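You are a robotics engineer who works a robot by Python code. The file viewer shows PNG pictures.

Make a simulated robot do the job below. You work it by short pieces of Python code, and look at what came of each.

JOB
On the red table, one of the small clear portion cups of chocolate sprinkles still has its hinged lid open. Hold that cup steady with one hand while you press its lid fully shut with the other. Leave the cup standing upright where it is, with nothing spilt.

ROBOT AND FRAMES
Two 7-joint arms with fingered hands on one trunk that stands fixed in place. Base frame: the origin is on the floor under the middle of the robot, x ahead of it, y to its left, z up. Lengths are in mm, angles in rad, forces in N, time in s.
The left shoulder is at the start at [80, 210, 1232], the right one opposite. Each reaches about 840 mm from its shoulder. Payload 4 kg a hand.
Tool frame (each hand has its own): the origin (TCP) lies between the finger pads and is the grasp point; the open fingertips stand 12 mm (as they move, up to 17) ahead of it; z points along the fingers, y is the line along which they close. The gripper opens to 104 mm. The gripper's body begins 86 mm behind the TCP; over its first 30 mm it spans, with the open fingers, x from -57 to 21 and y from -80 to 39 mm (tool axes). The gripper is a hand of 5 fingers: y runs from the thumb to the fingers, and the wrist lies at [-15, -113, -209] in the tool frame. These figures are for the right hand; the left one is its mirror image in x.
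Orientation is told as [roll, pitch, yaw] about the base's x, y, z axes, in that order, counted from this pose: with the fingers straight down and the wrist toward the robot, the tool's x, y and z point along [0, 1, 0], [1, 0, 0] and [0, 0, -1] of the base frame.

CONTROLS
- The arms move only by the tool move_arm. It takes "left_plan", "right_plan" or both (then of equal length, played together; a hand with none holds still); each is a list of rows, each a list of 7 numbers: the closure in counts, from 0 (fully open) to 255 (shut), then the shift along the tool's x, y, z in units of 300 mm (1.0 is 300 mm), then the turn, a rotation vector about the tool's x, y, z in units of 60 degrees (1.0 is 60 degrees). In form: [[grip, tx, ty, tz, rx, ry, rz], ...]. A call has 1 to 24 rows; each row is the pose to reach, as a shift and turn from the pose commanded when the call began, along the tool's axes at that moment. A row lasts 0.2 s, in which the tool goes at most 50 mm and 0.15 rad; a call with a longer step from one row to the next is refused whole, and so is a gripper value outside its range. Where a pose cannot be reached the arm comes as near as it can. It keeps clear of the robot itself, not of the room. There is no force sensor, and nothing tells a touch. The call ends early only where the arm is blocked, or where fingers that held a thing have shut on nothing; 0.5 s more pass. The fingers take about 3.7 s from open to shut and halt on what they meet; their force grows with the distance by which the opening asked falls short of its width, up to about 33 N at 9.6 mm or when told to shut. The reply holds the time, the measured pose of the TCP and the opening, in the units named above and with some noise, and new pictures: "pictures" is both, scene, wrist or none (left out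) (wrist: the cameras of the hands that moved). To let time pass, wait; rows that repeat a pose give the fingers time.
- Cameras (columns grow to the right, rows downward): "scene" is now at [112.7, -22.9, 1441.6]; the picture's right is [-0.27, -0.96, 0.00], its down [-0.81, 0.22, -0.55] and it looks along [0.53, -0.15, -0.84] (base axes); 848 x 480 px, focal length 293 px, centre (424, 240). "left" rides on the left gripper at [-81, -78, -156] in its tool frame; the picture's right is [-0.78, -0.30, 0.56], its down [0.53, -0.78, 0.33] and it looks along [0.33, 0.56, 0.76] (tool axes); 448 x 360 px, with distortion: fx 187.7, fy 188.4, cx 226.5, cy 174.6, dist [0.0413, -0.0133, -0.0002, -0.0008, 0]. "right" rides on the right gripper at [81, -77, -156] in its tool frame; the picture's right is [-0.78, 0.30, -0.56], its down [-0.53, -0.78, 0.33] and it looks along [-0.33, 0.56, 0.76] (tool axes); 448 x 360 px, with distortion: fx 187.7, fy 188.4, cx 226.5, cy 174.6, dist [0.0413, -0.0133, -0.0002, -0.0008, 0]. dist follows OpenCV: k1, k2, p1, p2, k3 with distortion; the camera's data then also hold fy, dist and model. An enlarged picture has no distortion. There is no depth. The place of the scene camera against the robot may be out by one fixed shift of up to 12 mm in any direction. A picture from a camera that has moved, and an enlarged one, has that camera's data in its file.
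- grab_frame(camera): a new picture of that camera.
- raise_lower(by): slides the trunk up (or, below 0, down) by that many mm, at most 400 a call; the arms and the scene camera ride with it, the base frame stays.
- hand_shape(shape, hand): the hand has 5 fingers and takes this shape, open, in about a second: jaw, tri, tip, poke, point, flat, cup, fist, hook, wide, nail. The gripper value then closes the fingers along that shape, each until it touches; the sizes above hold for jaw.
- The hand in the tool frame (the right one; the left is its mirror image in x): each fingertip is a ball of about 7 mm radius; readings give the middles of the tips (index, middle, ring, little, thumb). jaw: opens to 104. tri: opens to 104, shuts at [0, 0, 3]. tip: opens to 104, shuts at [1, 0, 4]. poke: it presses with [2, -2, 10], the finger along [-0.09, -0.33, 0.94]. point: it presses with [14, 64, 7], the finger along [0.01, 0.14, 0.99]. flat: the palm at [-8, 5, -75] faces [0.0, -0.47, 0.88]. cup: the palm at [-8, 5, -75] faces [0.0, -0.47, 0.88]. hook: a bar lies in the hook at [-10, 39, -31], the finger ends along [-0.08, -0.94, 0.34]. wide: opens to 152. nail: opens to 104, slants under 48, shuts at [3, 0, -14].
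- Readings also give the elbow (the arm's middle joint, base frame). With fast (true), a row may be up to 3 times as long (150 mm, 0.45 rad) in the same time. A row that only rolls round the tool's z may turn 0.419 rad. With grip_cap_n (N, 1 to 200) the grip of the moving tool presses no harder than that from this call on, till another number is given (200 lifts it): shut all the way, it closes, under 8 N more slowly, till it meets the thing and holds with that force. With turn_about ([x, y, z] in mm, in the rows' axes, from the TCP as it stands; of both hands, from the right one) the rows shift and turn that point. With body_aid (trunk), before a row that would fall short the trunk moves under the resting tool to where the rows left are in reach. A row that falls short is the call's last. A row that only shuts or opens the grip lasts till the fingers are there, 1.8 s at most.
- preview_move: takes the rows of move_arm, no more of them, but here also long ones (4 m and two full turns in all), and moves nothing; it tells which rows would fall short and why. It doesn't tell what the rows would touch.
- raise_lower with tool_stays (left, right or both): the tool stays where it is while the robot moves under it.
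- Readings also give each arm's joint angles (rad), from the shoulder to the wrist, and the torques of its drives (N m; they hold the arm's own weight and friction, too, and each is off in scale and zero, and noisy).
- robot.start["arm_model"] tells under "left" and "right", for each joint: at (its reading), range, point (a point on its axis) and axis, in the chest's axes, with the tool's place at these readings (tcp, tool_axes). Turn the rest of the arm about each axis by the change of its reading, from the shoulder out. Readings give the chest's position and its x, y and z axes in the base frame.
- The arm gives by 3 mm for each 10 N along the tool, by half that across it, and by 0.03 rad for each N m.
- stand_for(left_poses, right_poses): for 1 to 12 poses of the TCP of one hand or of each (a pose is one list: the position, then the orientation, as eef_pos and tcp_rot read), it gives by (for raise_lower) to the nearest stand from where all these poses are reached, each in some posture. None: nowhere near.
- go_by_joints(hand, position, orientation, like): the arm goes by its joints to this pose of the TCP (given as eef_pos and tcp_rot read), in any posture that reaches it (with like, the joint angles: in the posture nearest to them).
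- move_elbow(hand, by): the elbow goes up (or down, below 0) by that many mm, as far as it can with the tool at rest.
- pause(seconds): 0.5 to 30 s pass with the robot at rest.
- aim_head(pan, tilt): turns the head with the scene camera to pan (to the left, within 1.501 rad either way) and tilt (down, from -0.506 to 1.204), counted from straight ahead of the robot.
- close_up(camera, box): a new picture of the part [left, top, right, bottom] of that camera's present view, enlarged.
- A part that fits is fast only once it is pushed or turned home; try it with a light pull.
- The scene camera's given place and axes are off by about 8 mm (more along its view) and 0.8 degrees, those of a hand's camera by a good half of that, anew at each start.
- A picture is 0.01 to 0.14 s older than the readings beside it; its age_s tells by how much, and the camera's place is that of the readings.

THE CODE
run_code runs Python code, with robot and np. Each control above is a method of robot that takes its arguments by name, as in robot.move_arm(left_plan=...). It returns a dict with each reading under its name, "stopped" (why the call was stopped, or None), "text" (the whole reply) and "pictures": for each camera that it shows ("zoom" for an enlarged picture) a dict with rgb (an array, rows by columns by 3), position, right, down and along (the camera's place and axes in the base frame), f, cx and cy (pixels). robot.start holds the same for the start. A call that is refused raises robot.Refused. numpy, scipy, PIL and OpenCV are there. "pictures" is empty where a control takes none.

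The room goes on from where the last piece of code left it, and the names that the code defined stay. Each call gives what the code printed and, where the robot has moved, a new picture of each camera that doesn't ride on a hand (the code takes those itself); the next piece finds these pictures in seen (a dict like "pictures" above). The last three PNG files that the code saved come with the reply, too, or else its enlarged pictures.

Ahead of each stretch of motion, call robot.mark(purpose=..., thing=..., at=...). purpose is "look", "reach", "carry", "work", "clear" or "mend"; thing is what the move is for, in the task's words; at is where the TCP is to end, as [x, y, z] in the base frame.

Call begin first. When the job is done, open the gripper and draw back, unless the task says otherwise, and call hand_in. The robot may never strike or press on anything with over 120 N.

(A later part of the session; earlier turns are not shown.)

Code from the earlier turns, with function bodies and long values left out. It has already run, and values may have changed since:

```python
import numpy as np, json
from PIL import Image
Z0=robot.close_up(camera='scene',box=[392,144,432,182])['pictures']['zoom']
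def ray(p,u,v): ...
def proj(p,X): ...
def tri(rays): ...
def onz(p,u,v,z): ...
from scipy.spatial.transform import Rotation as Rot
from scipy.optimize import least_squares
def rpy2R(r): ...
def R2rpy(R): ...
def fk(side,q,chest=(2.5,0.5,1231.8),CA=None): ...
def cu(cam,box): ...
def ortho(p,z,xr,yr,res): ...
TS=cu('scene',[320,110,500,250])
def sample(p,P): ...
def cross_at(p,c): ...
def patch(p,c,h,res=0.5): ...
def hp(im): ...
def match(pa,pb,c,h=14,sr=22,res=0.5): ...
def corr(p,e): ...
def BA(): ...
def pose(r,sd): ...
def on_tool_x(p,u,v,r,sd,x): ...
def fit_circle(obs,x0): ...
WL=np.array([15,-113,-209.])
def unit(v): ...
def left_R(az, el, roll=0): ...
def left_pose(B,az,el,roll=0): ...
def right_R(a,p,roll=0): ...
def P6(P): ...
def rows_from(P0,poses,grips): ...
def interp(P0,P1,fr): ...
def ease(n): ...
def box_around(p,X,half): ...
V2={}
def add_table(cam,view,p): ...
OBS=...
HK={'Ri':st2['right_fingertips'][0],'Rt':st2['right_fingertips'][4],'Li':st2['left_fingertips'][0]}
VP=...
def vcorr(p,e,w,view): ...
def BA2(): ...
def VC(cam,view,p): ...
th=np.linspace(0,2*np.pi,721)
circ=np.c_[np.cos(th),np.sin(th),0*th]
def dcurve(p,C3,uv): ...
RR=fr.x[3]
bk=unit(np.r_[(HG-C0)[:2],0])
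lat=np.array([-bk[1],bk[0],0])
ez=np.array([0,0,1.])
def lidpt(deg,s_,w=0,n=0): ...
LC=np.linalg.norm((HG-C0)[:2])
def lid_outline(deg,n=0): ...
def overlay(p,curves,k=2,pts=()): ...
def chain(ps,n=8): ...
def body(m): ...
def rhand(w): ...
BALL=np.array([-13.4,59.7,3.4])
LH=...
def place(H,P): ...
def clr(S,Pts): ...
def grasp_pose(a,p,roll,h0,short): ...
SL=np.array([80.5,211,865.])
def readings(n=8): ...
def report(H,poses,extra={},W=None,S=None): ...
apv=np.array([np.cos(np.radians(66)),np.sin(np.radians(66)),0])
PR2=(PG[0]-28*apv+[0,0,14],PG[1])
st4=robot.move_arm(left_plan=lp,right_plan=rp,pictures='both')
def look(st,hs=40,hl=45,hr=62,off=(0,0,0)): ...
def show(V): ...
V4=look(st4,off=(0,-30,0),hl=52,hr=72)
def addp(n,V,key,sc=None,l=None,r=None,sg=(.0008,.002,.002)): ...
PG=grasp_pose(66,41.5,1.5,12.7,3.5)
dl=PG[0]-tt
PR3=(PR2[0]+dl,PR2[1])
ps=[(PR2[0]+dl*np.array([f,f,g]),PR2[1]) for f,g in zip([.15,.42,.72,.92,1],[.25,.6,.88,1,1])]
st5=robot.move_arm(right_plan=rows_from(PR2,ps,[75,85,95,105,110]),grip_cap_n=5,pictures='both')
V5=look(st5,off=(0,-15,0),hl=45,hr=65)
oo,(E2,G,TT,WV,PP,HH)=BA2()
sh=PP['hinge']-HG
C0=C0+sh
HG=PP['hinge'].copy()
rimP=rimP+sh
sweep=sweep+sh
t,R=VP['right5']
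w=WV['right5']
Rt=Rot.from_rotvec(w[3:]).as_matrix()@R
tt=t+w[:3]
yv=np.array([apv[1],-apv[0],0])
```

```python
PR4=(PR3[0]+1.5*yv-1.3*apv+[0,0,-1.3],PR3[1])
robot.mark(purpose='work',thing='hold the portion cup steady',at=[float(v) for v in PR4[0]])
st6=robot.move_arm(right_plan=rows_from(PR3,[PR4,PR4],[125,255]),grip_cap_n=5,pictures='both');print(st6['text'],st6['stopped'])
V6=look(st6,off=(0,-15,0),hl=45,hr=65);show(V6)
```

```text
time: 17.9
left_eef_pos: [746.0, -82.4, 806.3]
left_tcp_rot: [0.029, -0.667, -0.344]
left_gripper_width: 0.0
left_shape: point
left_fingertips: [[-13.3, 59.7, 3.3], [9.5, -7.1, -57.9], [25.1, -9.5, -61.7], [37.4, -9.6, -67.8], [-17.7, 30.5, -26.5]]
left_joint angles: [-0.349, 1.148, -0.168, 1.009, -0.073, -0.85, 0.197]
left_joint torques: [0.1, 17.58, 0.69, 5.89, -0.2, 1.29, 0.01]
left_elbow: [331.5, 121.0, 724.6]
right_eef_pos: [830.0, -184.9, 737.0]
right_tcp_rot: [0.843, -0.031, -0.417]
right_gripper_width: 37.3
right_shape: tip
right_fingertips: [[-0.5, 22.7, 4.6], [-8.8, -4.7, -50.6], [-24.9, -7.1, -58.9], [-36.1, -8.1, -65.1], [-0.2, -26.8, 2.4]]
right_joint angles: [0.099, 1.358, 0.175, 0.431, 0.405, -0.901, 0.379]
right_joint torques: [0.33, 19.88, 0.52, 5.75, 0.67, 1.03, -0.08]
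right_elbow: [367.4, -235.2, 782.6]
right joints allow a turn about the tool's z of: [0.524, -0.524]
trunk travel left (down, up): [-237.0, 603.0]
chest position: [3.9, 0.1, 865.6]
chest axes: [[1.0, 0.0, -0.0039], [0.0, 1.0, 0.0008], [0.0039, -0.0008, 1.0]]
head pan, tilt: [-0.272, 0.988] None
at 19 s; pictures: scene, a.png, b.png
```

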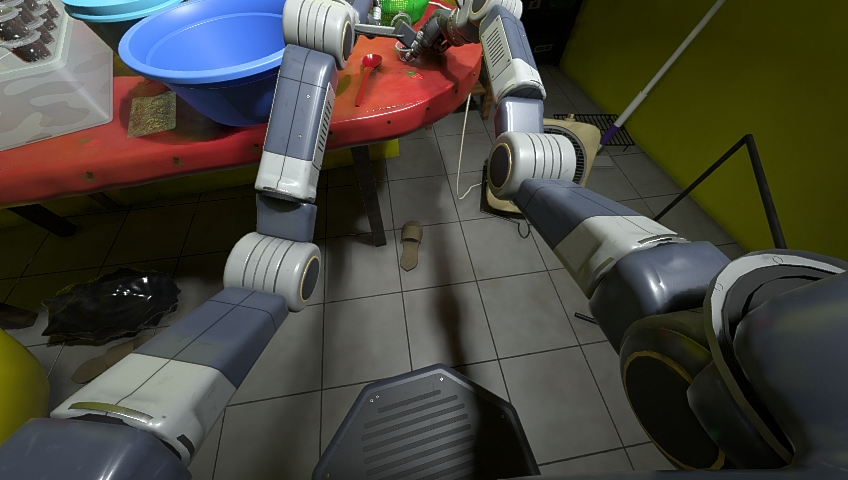

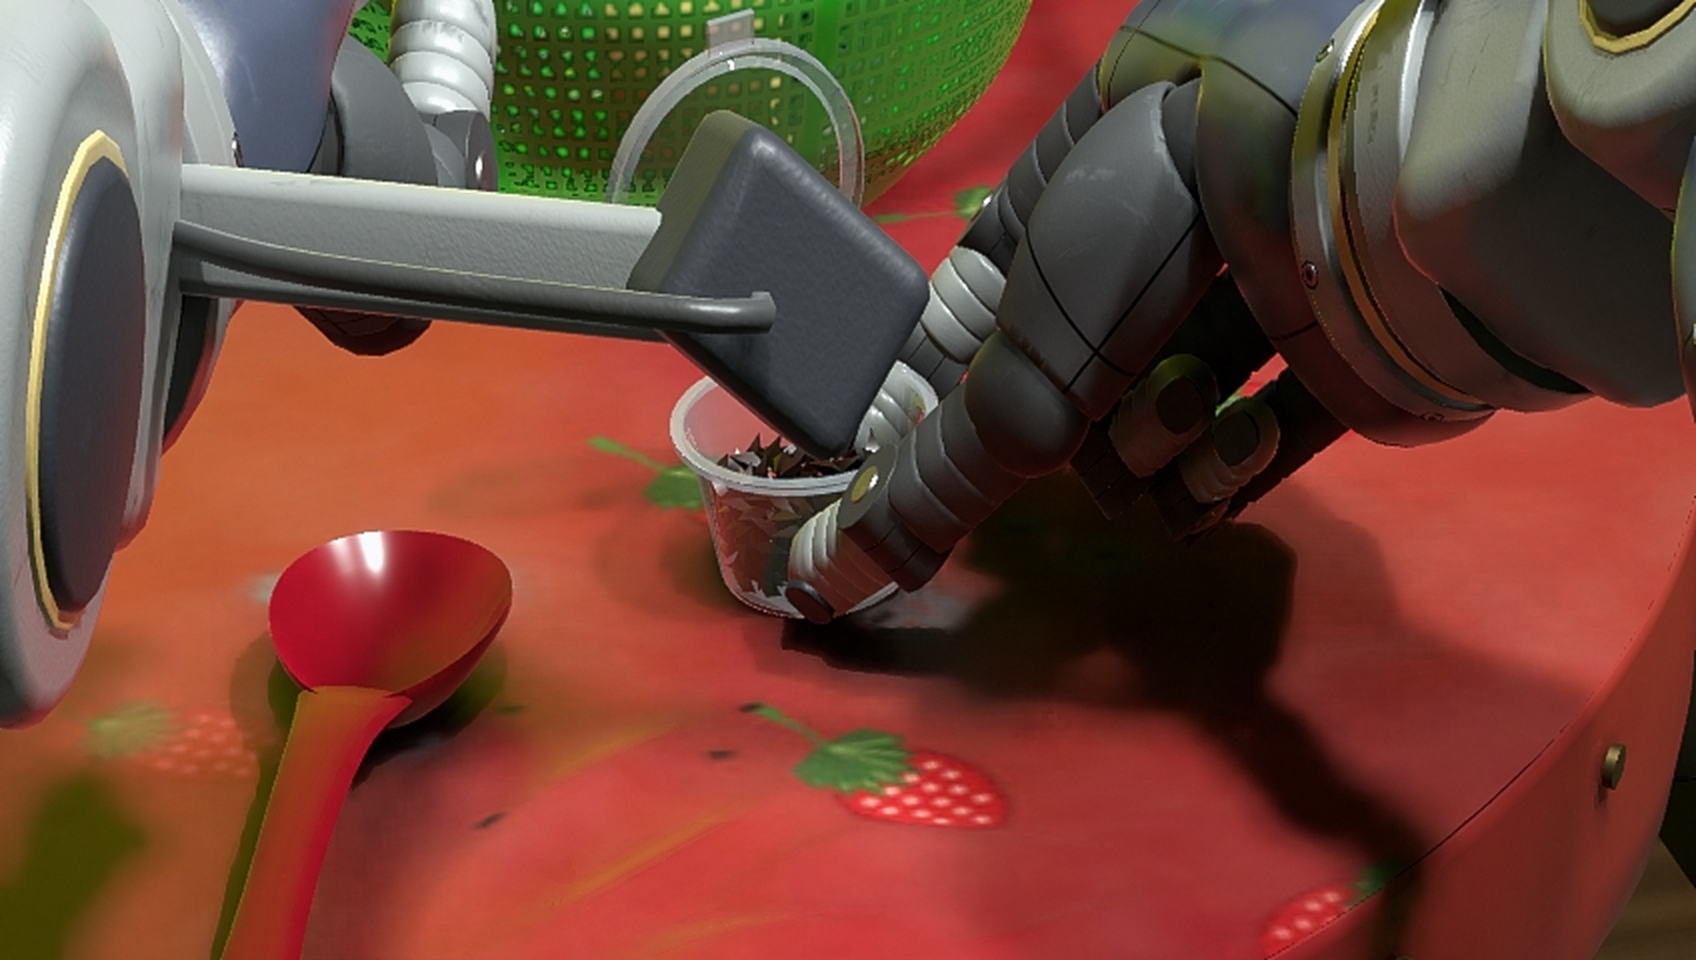

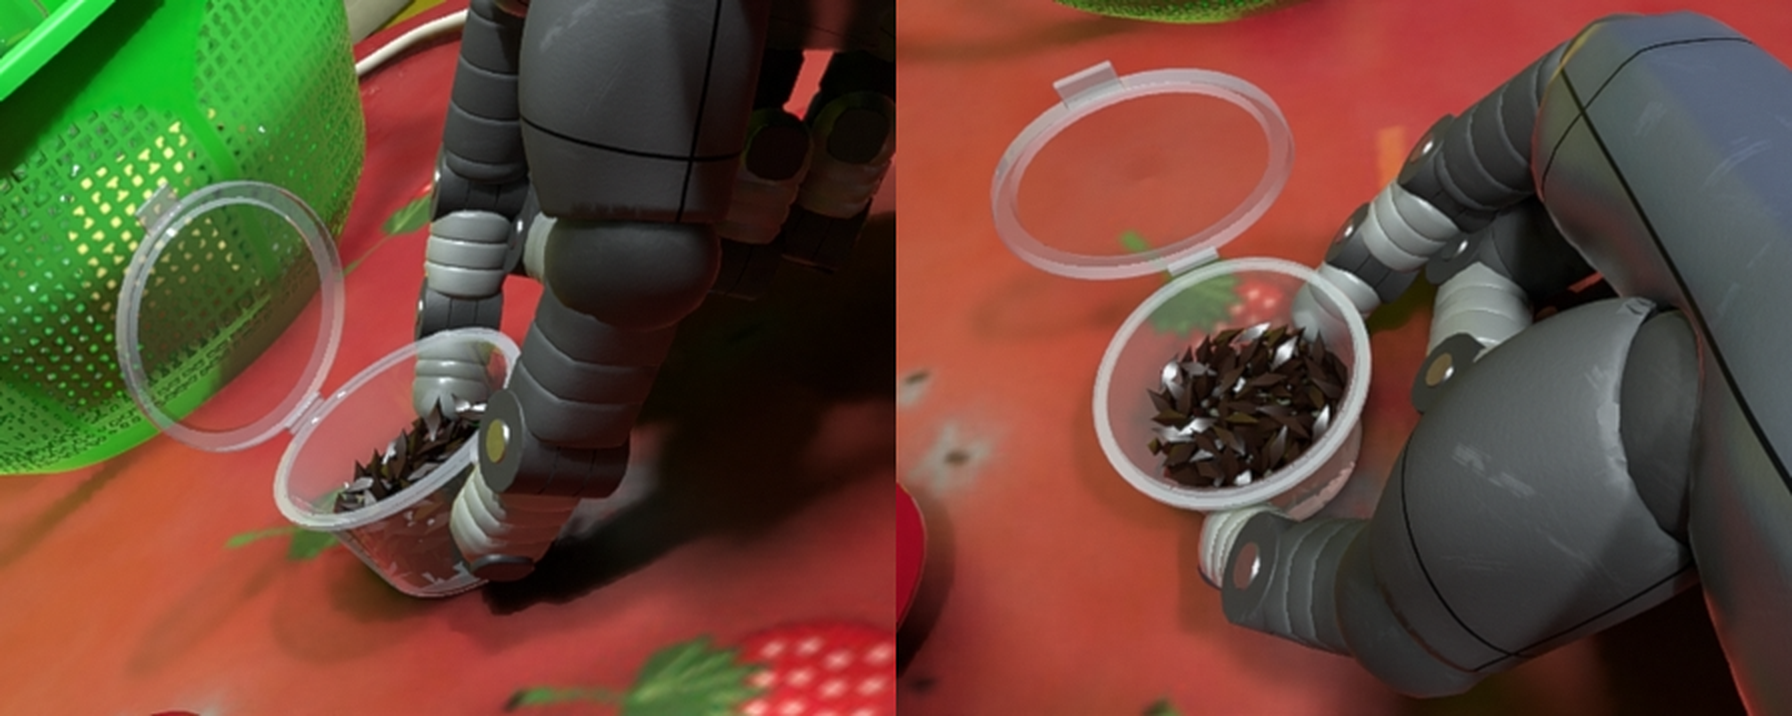

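```python
VP['left6']=pose(st6,'left');VP['right6']=pose(st6,'right')
addp(6,V6,('p','hinge6'),None,(306,412),(1193,260));addp(6,V6,('p','tab6'),(729,13),(150,200),(1081,73))
for n,V,a,b in((4,V4,(453,695),(213,559)),(5,V5,(515,701),(231,543)),(6,V6,(515,701),(231,543))):
    addp(n,V,('p','stemA'),{4:(680,720),5:(753,720),6:(753,708)}[n],a);addp(n,V,('p','stemB'),{4:(523,455),5:(596,455),6:(594,443)}[n],b,{4:(1128,262),5:(1129,229),6:(1125,237)}[n],sg=(.001,.004,.004))
addp(4,V4,('p','s4'),None,None,(974,446));addp(5,V5,('p','s4'),None,None,(962,446));addp(6,V6,('p','s4'),None,None,(956,457))
OBS.append(('right','right2',V2['right'],('p','s4'),np.array([808/1.5-448,982/1.5-360]),.002))
addp(4,V4,('p','s3'),None,None,(943,381));addp(5,V5,('p','s3'),None,None,(921,368));addp(6,V6,('p','s3'),None,None,(913,378))
OBS+=[('right','right2',V2['right'],('p','s3'),np.array([768/1.5-448,920/1.5-360]),.002),('scene','scene0',Z0,('p','s3'),np.array([111.,335]),.001)]
addp(6,V6,('h','RtIP6','right6'),(865,485),(497,442),(1247,569));addp(6,V6,('h','Rt6','right6'),(822,580),(500,535))
for c in('scene','left','right'): add_table(c,c+'6',V6[c])
oo,(E2,G,TT,WV,PP,HH)=BA2();print(oo.cost,G,PP,WV['right6'],WV['left6'],HH['RtIP6'],HH['Rt6'])
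c6={c:VC(c,c+'6',V6[c]) for c in('scene','left','right')}
sh=PP['hinge']-HG;C0=C0+sh;HG=PP['hinge'].copy();E=E2
C_orig=C0.copy();HG_orig=HG.copy();A_orig=np.c_[bk,lat,ez]
ro=[(c6['scene'],np.array(u)/2) for u in((670,425),(780,492),(700,378),(938,405),(705,472))]+[(c6['left'],np.array(u)/2) for u in((274,490),(330,529),(472,327),(400,348))]+[(c6['right'],(np.array(u)-[896,0])/2) for u in((1093,400),(1371,365),(1250,257),(1205,509),(1130,307),(1340,455))]
def res(x):
    A=Rot.from_rotvec(x[3:6]/100).as_matrix()@A_orig;c=C_orig+x[:3];h=c+A@A_orig.T@(HG_orig-C_orig);a=np.radians(x[6])
    th2=np.linspace(0,2*np.pi,3000);cc=np.c_[np.cos(th2),np.sin(th2),0*th2]
    return np.r_[[dcurve(p,c+RR*cc@A.T,uv) for p,uv in ro],h-PP['hinge6'],h+57.9*A@[-np.cos(a),0,np.sin(a)]-PP['tab6']]
f6=least_squares(res,[1,3,1,-5,1,3,81.4],diff_step=1e-2);print(f6.x,f6.fun)
V6b=look({'pictures':{}},off=(0,-15,0),hl=45,hr=65)
Image.fromarray(np.hstack([V6['right']['rgb'],V6b['right']['rgb']])).resize((1792,716),Image.LANCZOS).save('a.png')
```

```text
scene6 [(6, [-1.3, -0.3]), (7, [-1.2, -0.2]), (12, [-0.5, -0.4]), (13, [0.5, -0.8])]
left6 []
right6 []
88.75840824305202 [571.63 -56.97  -0.11 297.98 720.83] {'hinge': array([ 860.14, -175.77,  748.58]), 'hinge6': array([ 861.18, -168.98,  749.49]), 's1': array([ 841.53, -219.25,  720.46]), 's2': array([ 826.34, -233.53,  720.59]), 's3': array([869.2 , -95.75, 720.66]), 's4': array([ 847.99, -107.21,  718.24]), 'stemA': array([ 787.05, -151.83,  721.26]), 'stemB': array([ 898.83, -144.97,  719.9 ]), 'tab': array([ 851.42, -176.41,  806.05]), 'tab6': array([ 850.97, -167.99,  807.05])} [ 0.9  -0.54  0.4  -0.    0.   -0.  ] [ 0.01 -0.01  0.28 -0.   -0.    0.  ] [  8.62 -35.68 -16.12] [ -2.02 -22.63   7.98]
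[ 1.53  3.09  0.63 -3.96 -3.09 14.51 81.81] [ 0.66  0.05  0.02  0.44  0.41  0.05  0.2   0.02  0.08  0.05  0.57  0.47  0.46  0.93  0.93 -0.12  0.25  0.39  0.11 -0.38 -0.13]
at 22 s; pictures: a.png
```

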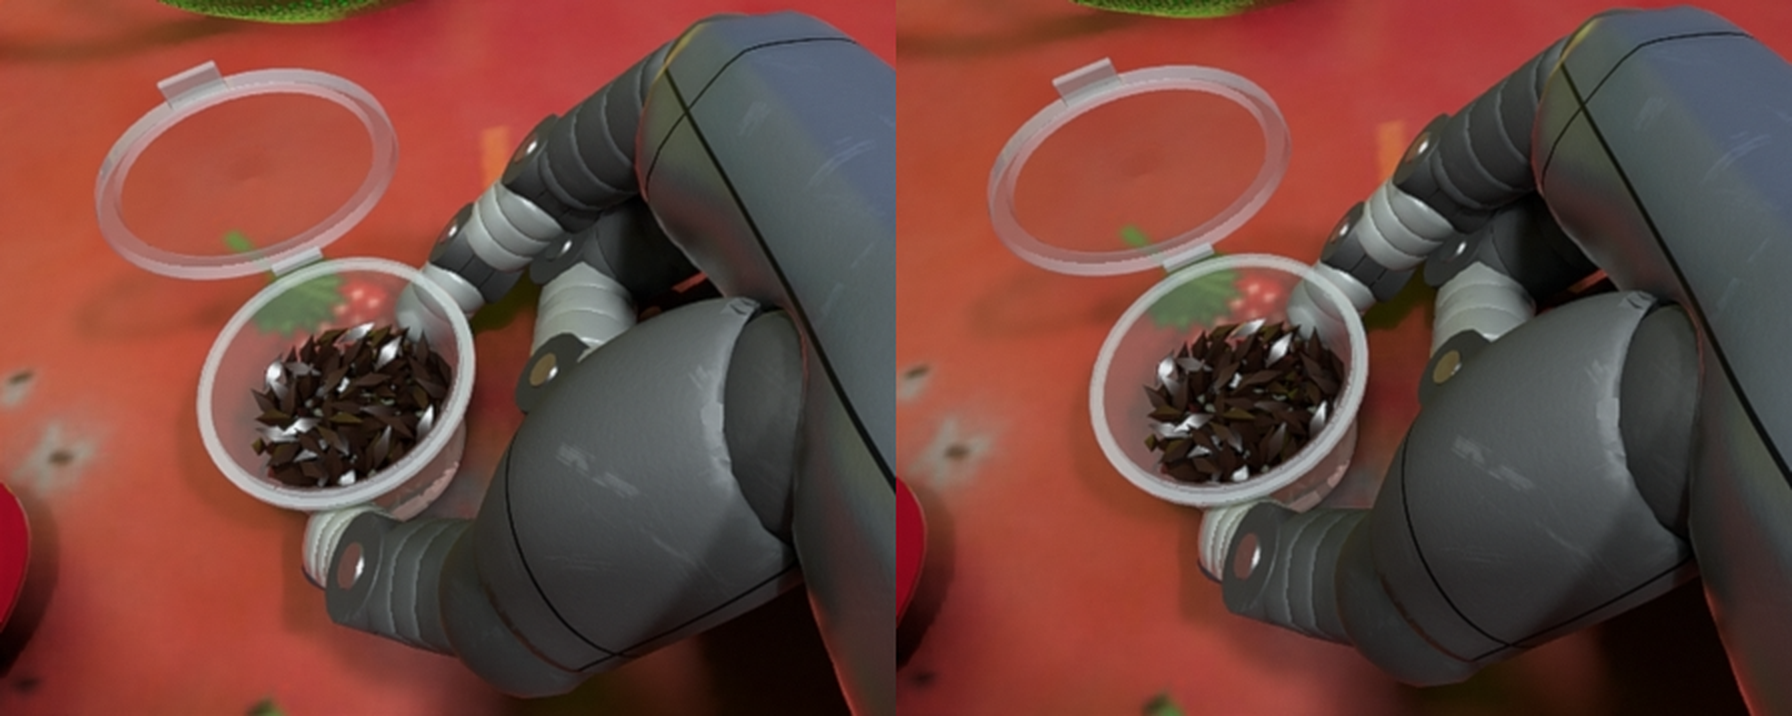

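```python
V6c=look({'pictures':{}},off=(0,-15,0),hl=45,hr=65)
Image.fromarray(np.vstack([np.hstack([V6b[c]['rgb'],V6c[c]['rgb']]) for c in('right','left')])).resize((1344,1074),Image.LANCZOS).save('a.png')
print([(V['right']['cx'],V['right']['cy'],V['right']['f']) for V in(V6,V6b,V6c)])
print(robot.preview_move(right_plan=[[255,0,0,0,0,0,0]],left_plan=[[0,0,0,0,0,0,0]])['text'])
```

```text
[(205.9, 112.4, 522.7), (205.9, 109.7, 522.7), (205.9, 109.7, 522.7)]
every row is in reach
left fingertips at the last pose, as now bent (base frame): [[786.0, -111.0, 839.0], [708.0, -62.0, 847.0], [709.0, -45.0, 849.0], [709.0, -33.0, 853.0], [746.0, -103.0, 846.0]]
right fingertips at the last pose, as now bent (base frame): [[851.0, -191.0, 734.0], [806.0, -228.0, 767.0], [798.0, -242.0, 760.0], [793.0, -252.0, 754.0], [807.0, -172.0, 734.0]]
at 27 s; pictures: scene, a.png
```

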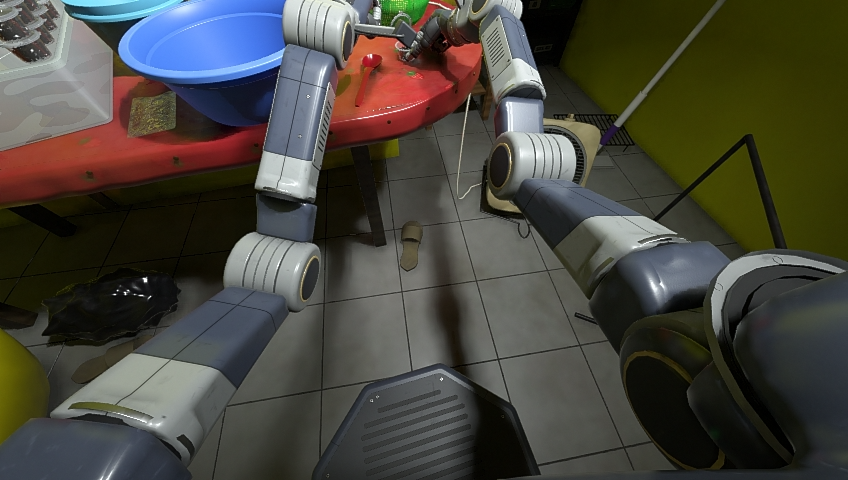

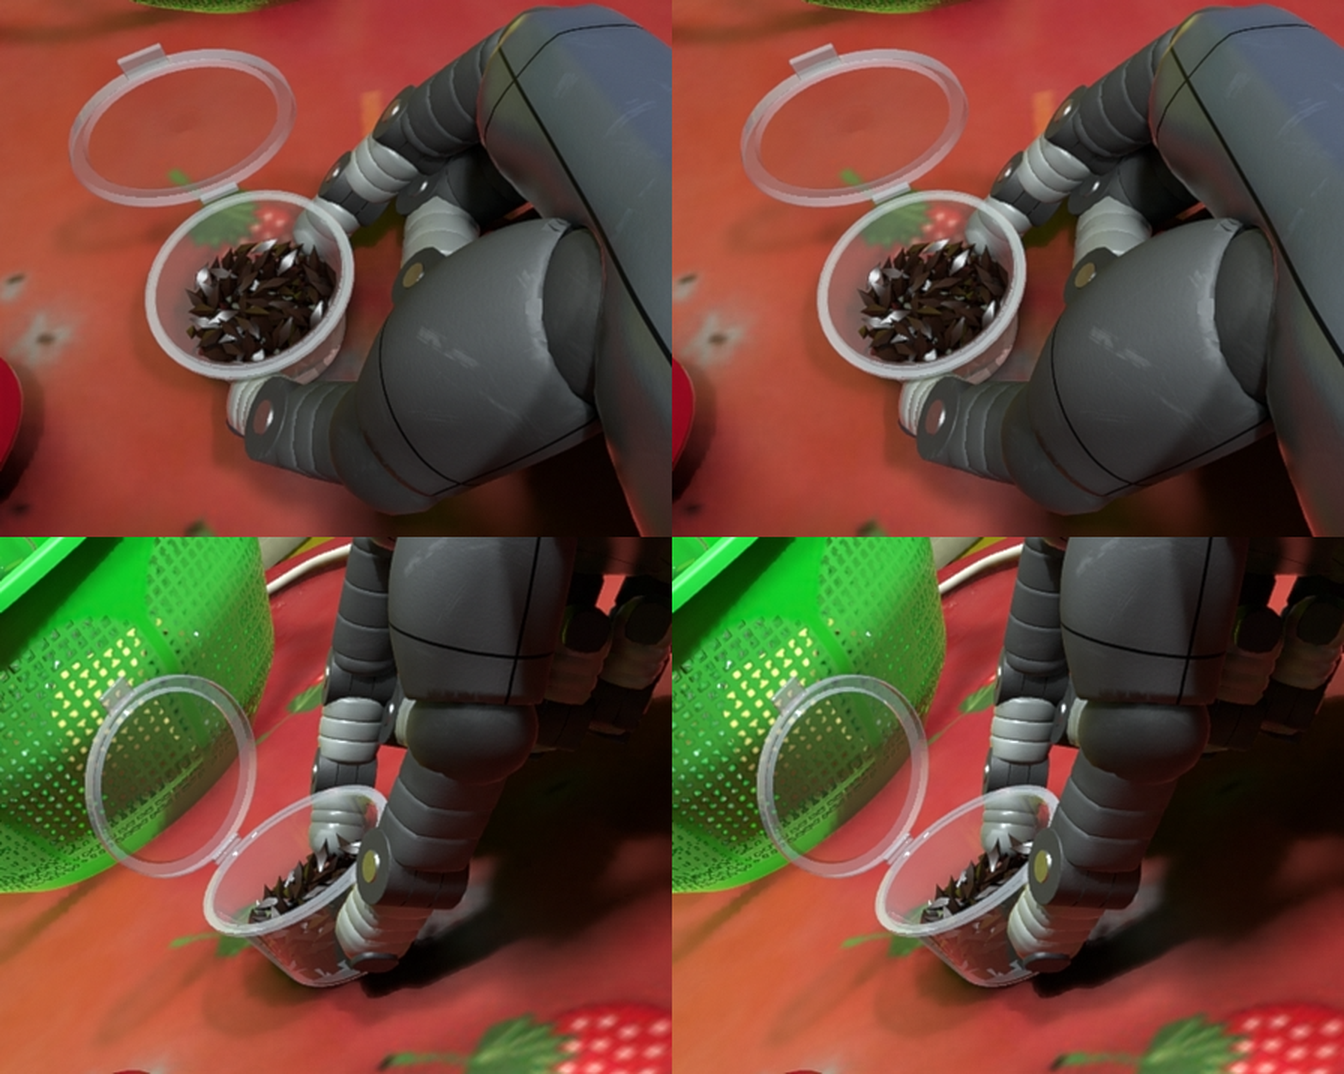

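```python
A=Rot.from_rotvec(f6.x[3:6]/100).as_matrix()@A_orig;C0=C_orig+f6.x[:3]+[0.2,0.6,0];HG=C0+A@A_orig.T@(HG_orig-C_orig);bk,lat,ez=A.T
rimP=np.vstack([C0+RR*circ[::6]@A.T+dz*ez for dz in(-1.2,1)])
t,R=VP['right6'];PRtrue=(t+WV['right6'][:3],R);RH=place(rhand(30),PRtrue);RHa=np.vstack(list(RH.values()))
def el_for(B,Lw,cap=29):
    d=B-SL;az=np.degrees(np.arctan2(d[1],d[0]));D=np.linalg.norm(d);l=np.linalg.norm(BALL-WL)
    return az,min(cap,np.degrees(np.arcsin(-d[2]/D)+np.arccos(min(1,(D*D+l*l-Lw*Lw)/(2*D*l)))))
rr,tt_=np.meshgrid(np.linspace(0,26,10),th[::12])
def lid_disc(d): return np.vstack([lidpt(d,LC+(rr*np.cos(tt_)).ravel(),(rr*np.sin(tt_)).ravel(),1),lid_outline(d,1)])
def lid_max(Lh):
    S=np.vstack([Lh['index'],Lh['thumb']])
    for d in np.arange(0,83,2.):
        if clr(S,lid_disc(d))<0: return d
    return 99
arc=[(82,56,19,13,6),(74,53,16,10,7),(64,51,13,9,9.5),(54,49,10,8.5,12.5),(44,47,8,8,16),(34,45,6,8,20),(24,43,4,8,24),(15,42,3,8,27),(0,41,2,8,27)]
path=[left_pose([800,-118,835],-24.6,12),left_pose([825,-128,828],-24.6,10),left_pose([848,-138,818],-24.7,7.5)]
for d,s_,w_,n_,el in arc:
    B=lidpt(d,s_,w_,n_);az,em=el_for(B,598);path.append(left_pose(B,az,el))
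for P in path:
    Lh=place(LH,P);c=sorted((round(clr(Lh[k],RH[j]),1),k,j) for k in Lh for j in RH)
    print(P[0]+P[1]@BALL,'wrist %.1f'%np.linalg.norm(P[0]+P[1]@WL-SL),'open-lid gap %.1f'%clr(np.vstack([Lh['index'],Lh['thumb']]),lid_disc(81.8)),lid_max(Lh),c[:2])
print(report(LH,path,{},WL,SL))
```

```text
[ 800. -118.  835.] wrist 522.7 open-lid gap 65.1 99 [(84.5, 'palm', 'cam'), (86.6, 'index', 'cam')]
[ 825. -128.  828.] wrist 547.1 open-lid gap 40.3 99 [(81.7, 'thumb', 'thumb'), (82.7, 'palm', 'cam')]
[ 848. -138.  818.] wrist 570.4 open-lid gap 18.9 99 [(62.5, 'thumb', 'thumb'), (81.6, 'index', 'index')]
[ 860.2  -146.36  806.38] wrist 584.7 open-lid gap 7.9 99 [(48.1, 'thumb', 'thumb'), (67.4, 'index', 'index')]
[ 851.13 -151.6   802.7 ] wrist 579.2 open-lid gap -1.6 80.0 [(42.2, 'thumb', 'thumb'), (61.1, 'index', 'index')]
[ 842.86 -156.68  798.69] wrist 575.3 open-lid gap 1.2 66.0 [(38.4, 'thumb', 'thumb'), (55.6, 'index', 'index')]
[ 836.2  -161.45  793.49] wrist 573.9 open-lid gap 9.4 56.0 [(35.5, 'thumb', 'thumb'), (48.0, 'index', 'thumb')]
[ 830.67 -165.    787.19] wrist 574.6 open-lid gap 16.5 46.0 [(33.1, 'thumb', 'thumb'), (39.0, 'index', 'thumb')]
[ 826.85 -168.19  780.57] wrist 578.6 open-lid gap 22.0 36.0 [(29.6, 'thumb', 'thumb'), (31.1, 'index', 'thumb')]
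[ 824.4  -171.1   773.58] wrist 585.2 open-lid gap 26.1 26.0 [(23.6, 'index', 'thumb'), (25.0, 'thumb', 'thumb')]
[ 822.41 -172.84  767.37] wrist 590.7 open-lid gap 29.5 16.0 [(17.3, 'index', 'thumb'), (20.9, 'thumb', 'thumb')]
[ 820.54 -174.75  756.77] wrist 589.6 open-lid gap 33.5 2.0 [(7.9, 'index', 'thumb'), (13.3, 'thumb', 'thumb')]
{'bowl': 32.6, 'colander': 63.8, 'spoon': 43.8, 'rim': 7.6, 'table': 29.0}
at 27 s; pictures: none, as the robot has not moved
```

```python
PLc=(np.array([746.0,-82.4,806.6]),rpy2R([0.027,-0.666,-0.343]))
ps=[left_pose([792,-114,837.5],-24.5,12.6),left_pose([810,-121,833],-24.6,11.2),left_pose([833,-130,825],-24.6,9.2),left_pose([852,-139,815],-24.7,7.2),left_pose([859,-145,808],-24.6,6.2),path[3]]
robot.mark(purpose='reach',thing='hinged lid of the portion cup',at=[float(v) for v in path[3][0]])
st7=robot.move_arm(left_plan=rows_from(PLc,ps,0),pictures='both');PLc=path[3];print(st7['text'],st7['stopped'],P6(PLc))
V7=look(st7,off=(0,-5,10),hl=55,hr=65);show(V7)
```

```text
time: 28.7
left_eef_pos: [821.9, -119.7, 765.3]
left_tcp_rot: [0.018, -0.784, -0.339]
left_gripper_width: 0.0
left_shape: point
left_fingertips: [[-13.3, 59.7, 3.3], [9.5, -7.1, -57.9], [25.1, -9.5, -61.7], [37.4, -9.6, -67.8], [-17.7, 30.5, -26.5]]
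left_joint angles: [-0.405, 1.33, -0.145, 0.389, -0.311, -0.312, 0.438]
left_joint torques: [0.4, 19.18, 0.14, 7.45, -0.06, 1.11, -0.01]
left_elbow: [343.0, 99.0, 775.4]
right_eef_pos: [830.1, -185.2, 737.1]
right_tcp_rot: [0.841, -0.03, -0.419]
right_gripper_width: 29.7
right_shape: tip
right_fingertips: [[-0.3, 22.1, 3.7], [-8.4, -2.8, -56.9], [-25.0, -4.9, -63.4], [-36.2, -5.6, -69.2], [-0.9, -26.2, 2.8]]
right_joint angles: [0.099, 1.358, 0.175, 0.431, 0.405, -0.901, 0.38]
right_joint torques: [0.08, 19.74, 0.17, 5.68, 0.6, 0.96, -0.03]
right_elbow: [367.4, -235.2, 782.6]
left joints allow a turn about the tool's z of: [0.0, 0.0]
trunk travel left (down, up): [-237.0, 603.0]
chest position: [4.1, 0.0, 865.6]
chest axes: [[1.0, 0.0, -0.004], [0.0, 1.0, 0.0009], [0.004, -0.0009, 1.0]]
head pan, tilt: [-0.272, 0.988] None [822.3276152273966, -118.91294538681869, 766.7763633354657, 0.015232017272063969, -0.7839026099848202, -0.33770023221557405]
at 30 s; pictures: scene, a.png, b.png
```

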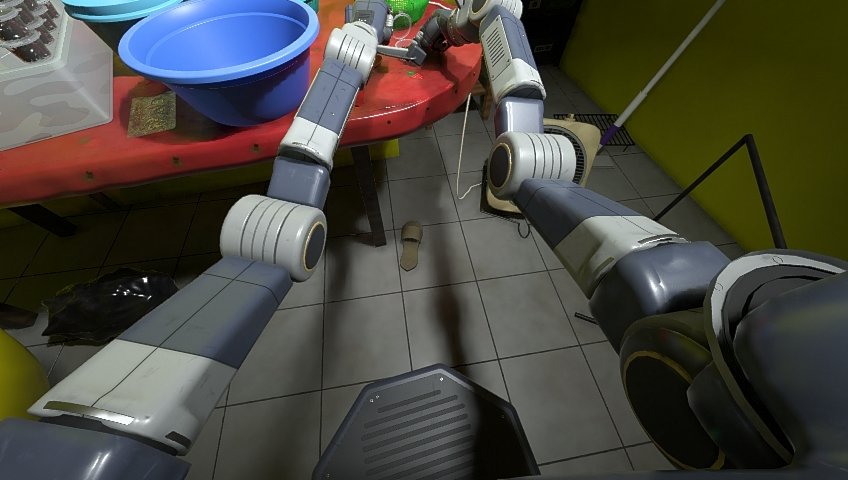

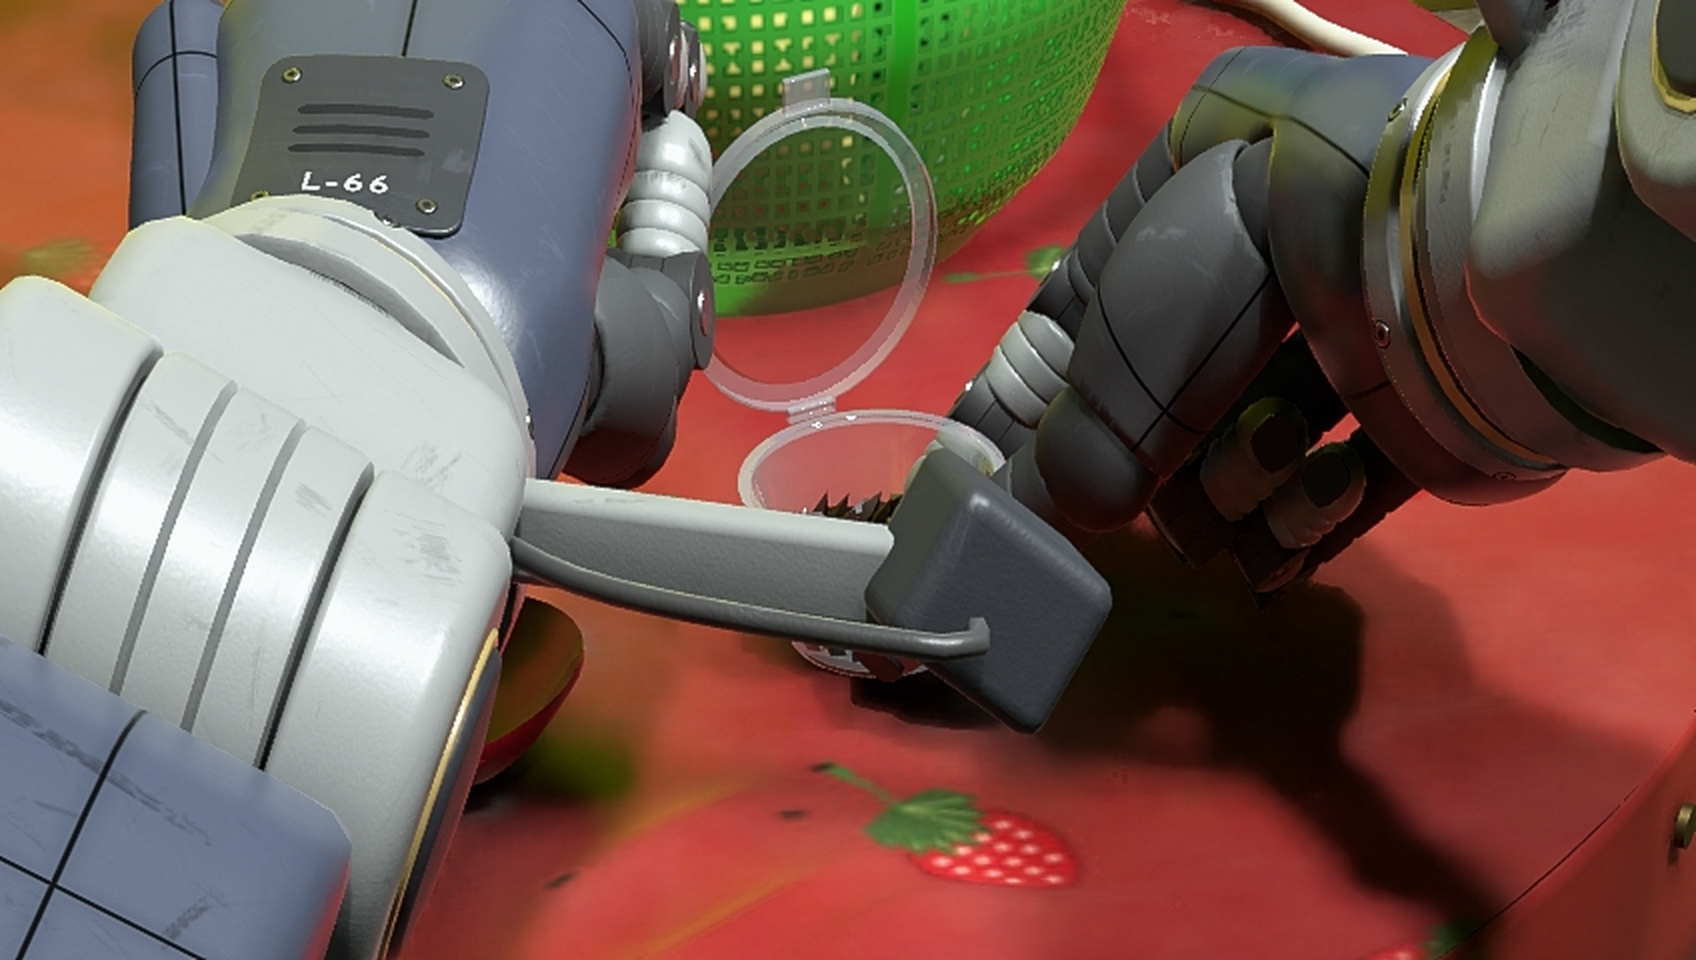

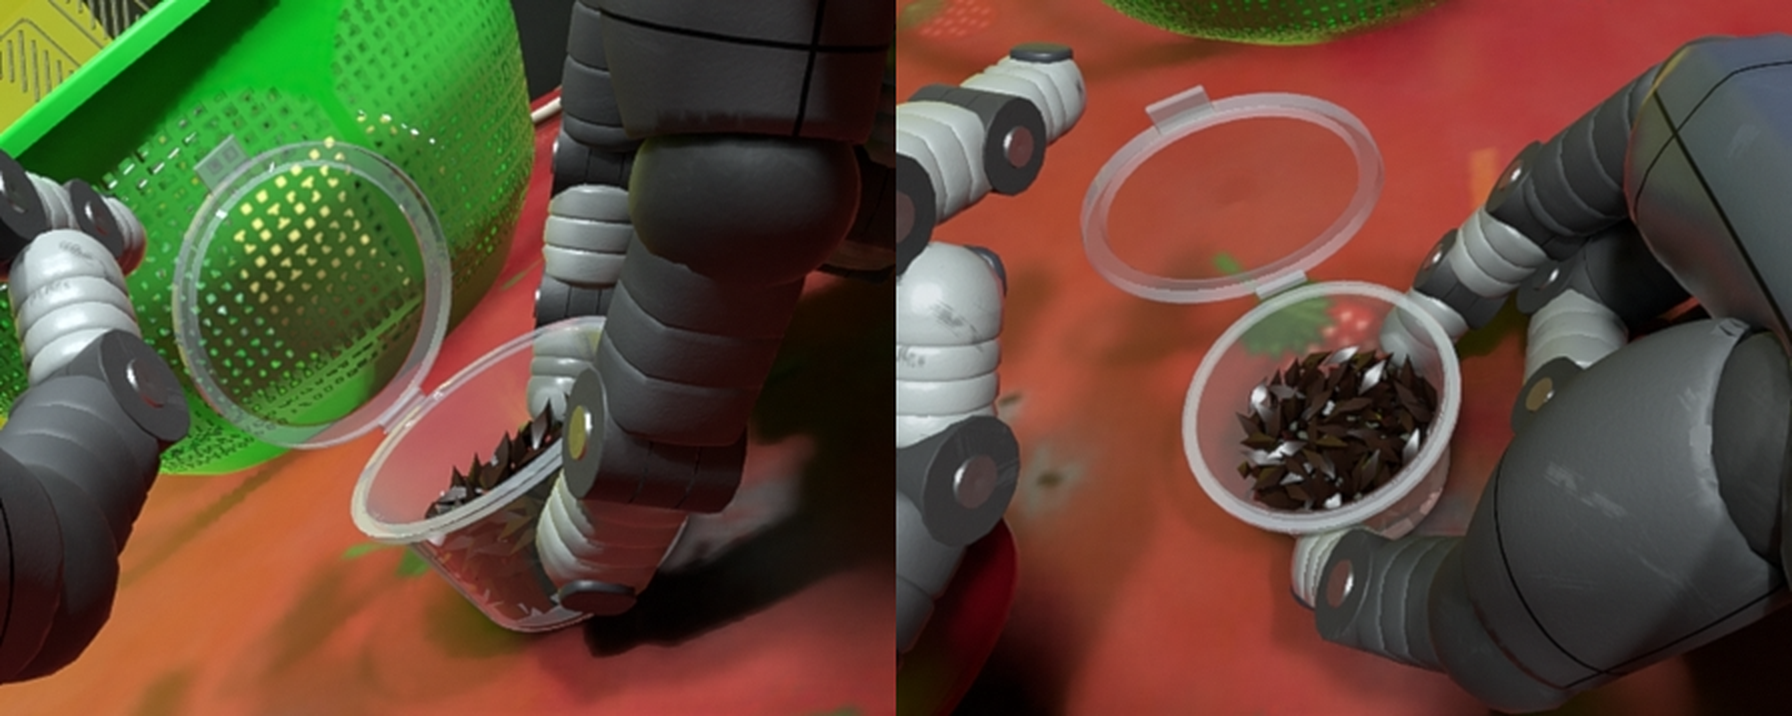

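```python
arc=[(80,56,15,12.5,6.3),(75,54,11,10.5,7),(68,52,9,9.5,8.5),(60,50,8,9,10.5),(51,48,7,8.5,13.5),(42,46,6,8,17),(33,44.5,5,8,20.5),(25,43,4,8,23.5),(18,42,3,8,26),(14,42,2.5,8,27)]
ps=[]
for d,s_,w_,n_,el in arc:
    B=lidpt(d,s_,w_,n_);az,em=el_for(B,598);ps.append(left_pose(B,az,el))
print([round(float(np.linalg.norm(P[0]+P[1]@WL-SL))) for P in ps])
robot.mark(purpose='work',thing='hinged lid of the portion cup',at=[float(v) for v in ps[-1][0]])
st8=robot.move_arm(left_plan=rows_from(PLc,ps,0),pictures='both');PLc=ps[-1];print(st8['text'],st8['stopped'],P6(PLc))
V8=look(st8,off=(0,-5,5),hl=50,hr=50);show(V8)
```

```text
[585, 583, 580, 577, 576, 577, 580, 585, 589, 591]
time: 33.0
left_eef_pos: [774.2, -138.4, 744.5]
left_tcp_rot: [0.05, -0.415, -0.407]
left_gripper_width: 0.0
left_shape: point
left_fingertips: [[-13.3, 59.7, 3.3], [9.5, -7.1, -57.9], [25.1, -9.5, -61.7], [37.4, -9.6, -67.8], [-17.7, 30.5, -26.5]]
left_joint angles: [-0.457, 1.459, -0.138, 0.321, -0.045, -0.723, 0.154]
left_joint torques: [0.44, 19.8, 0.17, 7.09, -0.11, 1.22, -0.05]
left_elbow: [346.4, 82.4, 811.2]
right_eef_pos: [830.1, -185.2, 737.2]
right_tcp_rot: [0.841, -0.03, -0.419]
right_gripper_width: 29.7
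right_shape: tip
right_fingertips: [[-0.3, 22.1, 3.7], [-8.4, -2.8, -56.9], [-25.0, -4.9, -63.4], [-36.2, -5.6, -69.2], [-0.9, -26.2, 2.8]]
right_joint angles: [0.099, 1.358, 0.175, 0.431, 0.405, -0.901, 0.38]
right_joint torques: [0.06, 19.6, 0.32, 5.83, 0.57, 0.95, -0.03]
right_elbow: [367.4, -235.2, 782.6]
left joints allow a turn about the tool's z of: [0.349, -0.349]
trunk travel left (down, up): [-237.0, 603.0]
chest position: [4.0, 0.0, 865.5]
chest axes: [[1.0, 0.0, -0.004], [0.0, 1.0, 0.001], [0.004, -0.001, 1.0]]
head pan, tilt: [-0.272, 0.988] None [775.8386061413472, -139.04845774075116, 746.1794355506792, 0.05129616355603375, -0.41855927486776645, -0.40684993211665144]
at 34 s; pictures: scene, a.png, b.png
```

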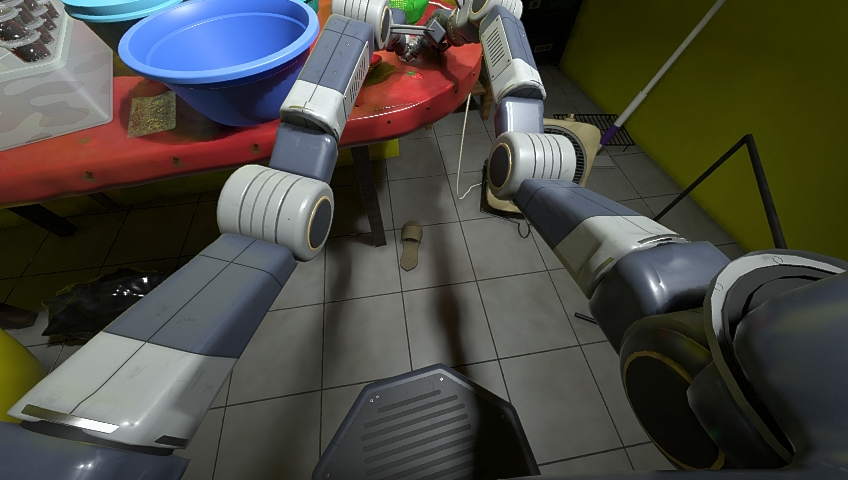

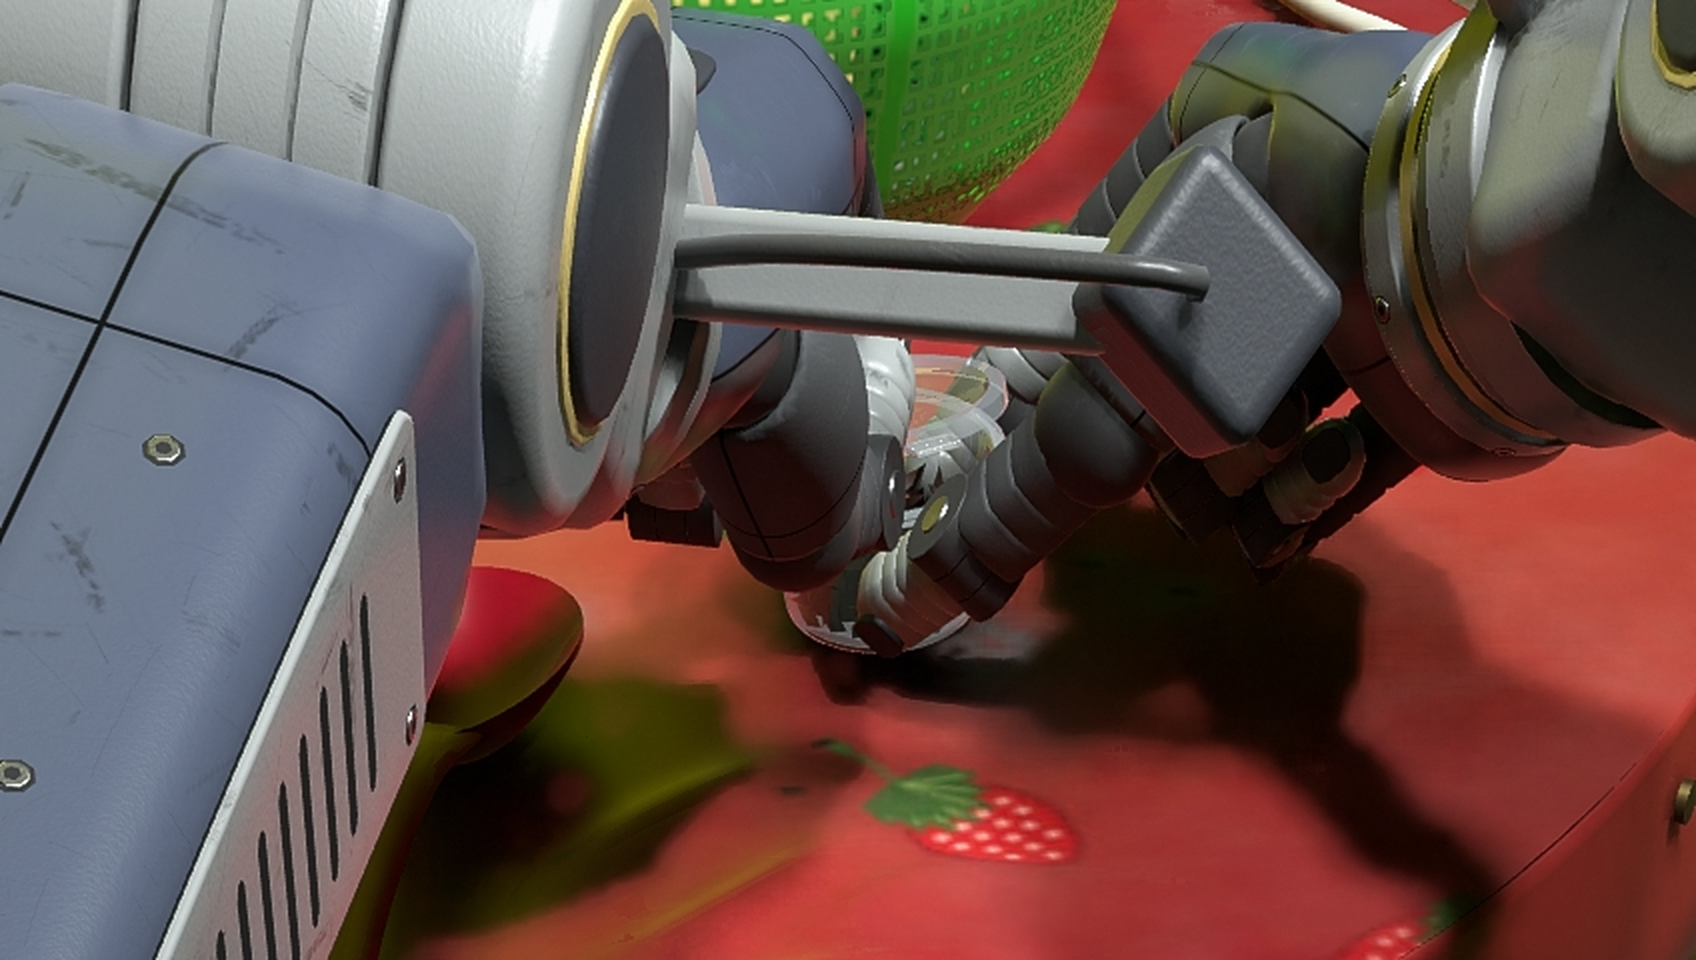

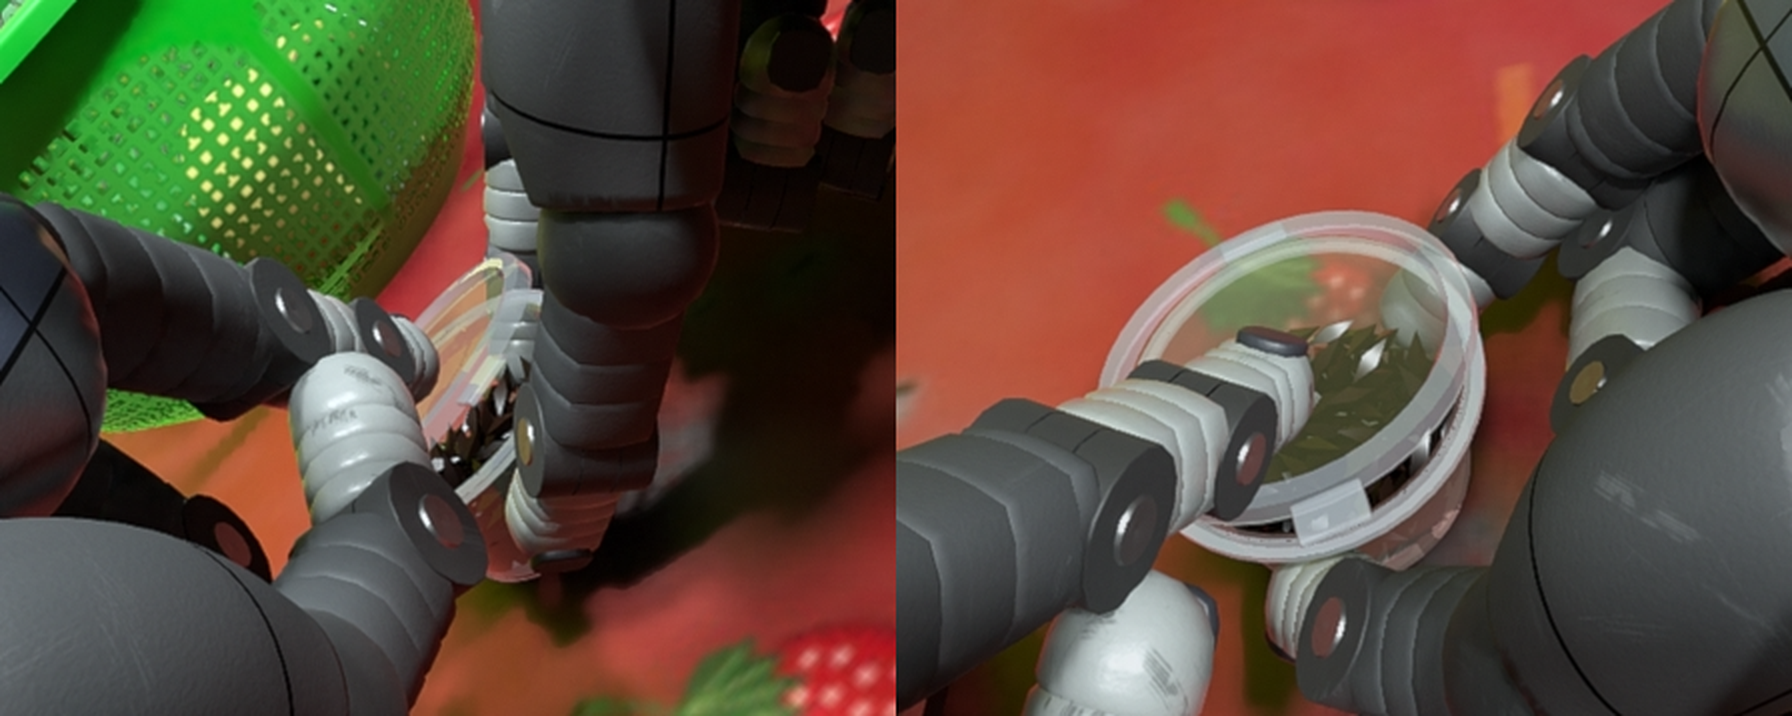

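```python
offL=np.array([1.6,-0.6,1.7])
def lp_at(B,el=27):
    az,em=el_for(B,598);return left_pose(B+offL,az,el)
B0=lidpt(0,41,0.5,8)
ps=[lp_at(lidpt(9,41.5,1.2,8)),lp_at(lidpt(4,41,0.5,8)),lp_at(B0),lp_at(B0-[0,0,2]),lp_at(B0-[0,0,4])]
robot.mark(purpose='work',thing='press the lid of the portion cup shut',at=[float(v) for v in ps[-1][0]])
st9=robot.move_arm(left_plan=rows_from(PLc,ps,0),pictures='both');PLc=ps[-1];print(st9['text'],st9['stopped'],P6(PLc))
t,R=pose(st9,'left');print(B0,t+R@st9['left_fingertips'][0])
V9=look(st9,off=(0,-5,0),hs=22,hl=35,hr=42);show(V9)
```

```text
time: 35.9
left_eef_pos: [773.6, -142.2, 733.4]
left_tcp_rot: [0.05, -0.422, -0.407]
left_gripper_width: 0.0
left_shape: point
left_fingertips: [[-13.7, 63.2, 0.0], [9.5, -7.1, -57.9], [25.1, -9.5, -61.7], [37.4, -9.6, -67.8], [-17.7, 30.5, -26.5]]
left_joint angles: [-0.461, 1.445, -0.141, 0.312, -0.054, -0.695, 0.169]
left_joint torques: [-0.25, 18.89, 0.26, 6.09, -0.13, 0.98, -0.03]
left_elbow: [344.4, 82.0, 807.5]
right_eef_pos: [830.0, -185.3, 736.9]
right_tcp_rot: [0.841, -0.03, -0.419]
right_gripper_width: 29.6
right_shape: tip
right_fingertips: [[-0.3, 22.1, 3.7], [-8.4, -2.8, -56.9], [-25.0, -4.9, -63.4], [-36.2, -5.6, -69.2], [0.0, -25.3, 3.3]]
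right_joint angles: [0.099, 1.36, 0.175, 0.429, 0.405, -0.901, 0.379]
right_joint torques: [-0.17, 20.15, 0.43, 6.19, 0.64, 0.89, 0.02]
right_elbow: [367.4, -235.2, 782.6]
left joints allow a turn about the tool's z of: [0.349, -0.349]
trunk travel left (down, up): [-237.0, 603.0]
chest position: [3.9, 0.0, 865.6]
chest axes: [[1.0, 0.0, -0.0038], [0.0, 1.0, 0.001], [0.0038, -0.001, 1.0]]
head pan, tilt: [-0.272, 0.988] None [776.20084761817, -142.26927088377616, 734.0019215608885, 0.05129616355603375, -0.41855927486776623, -0.41057035789212404]
[ 820.86 -176.21  756.84] [ 821.39 -177.7   758.66]
at 37 s; pictures: scene, a.png, b.png
```

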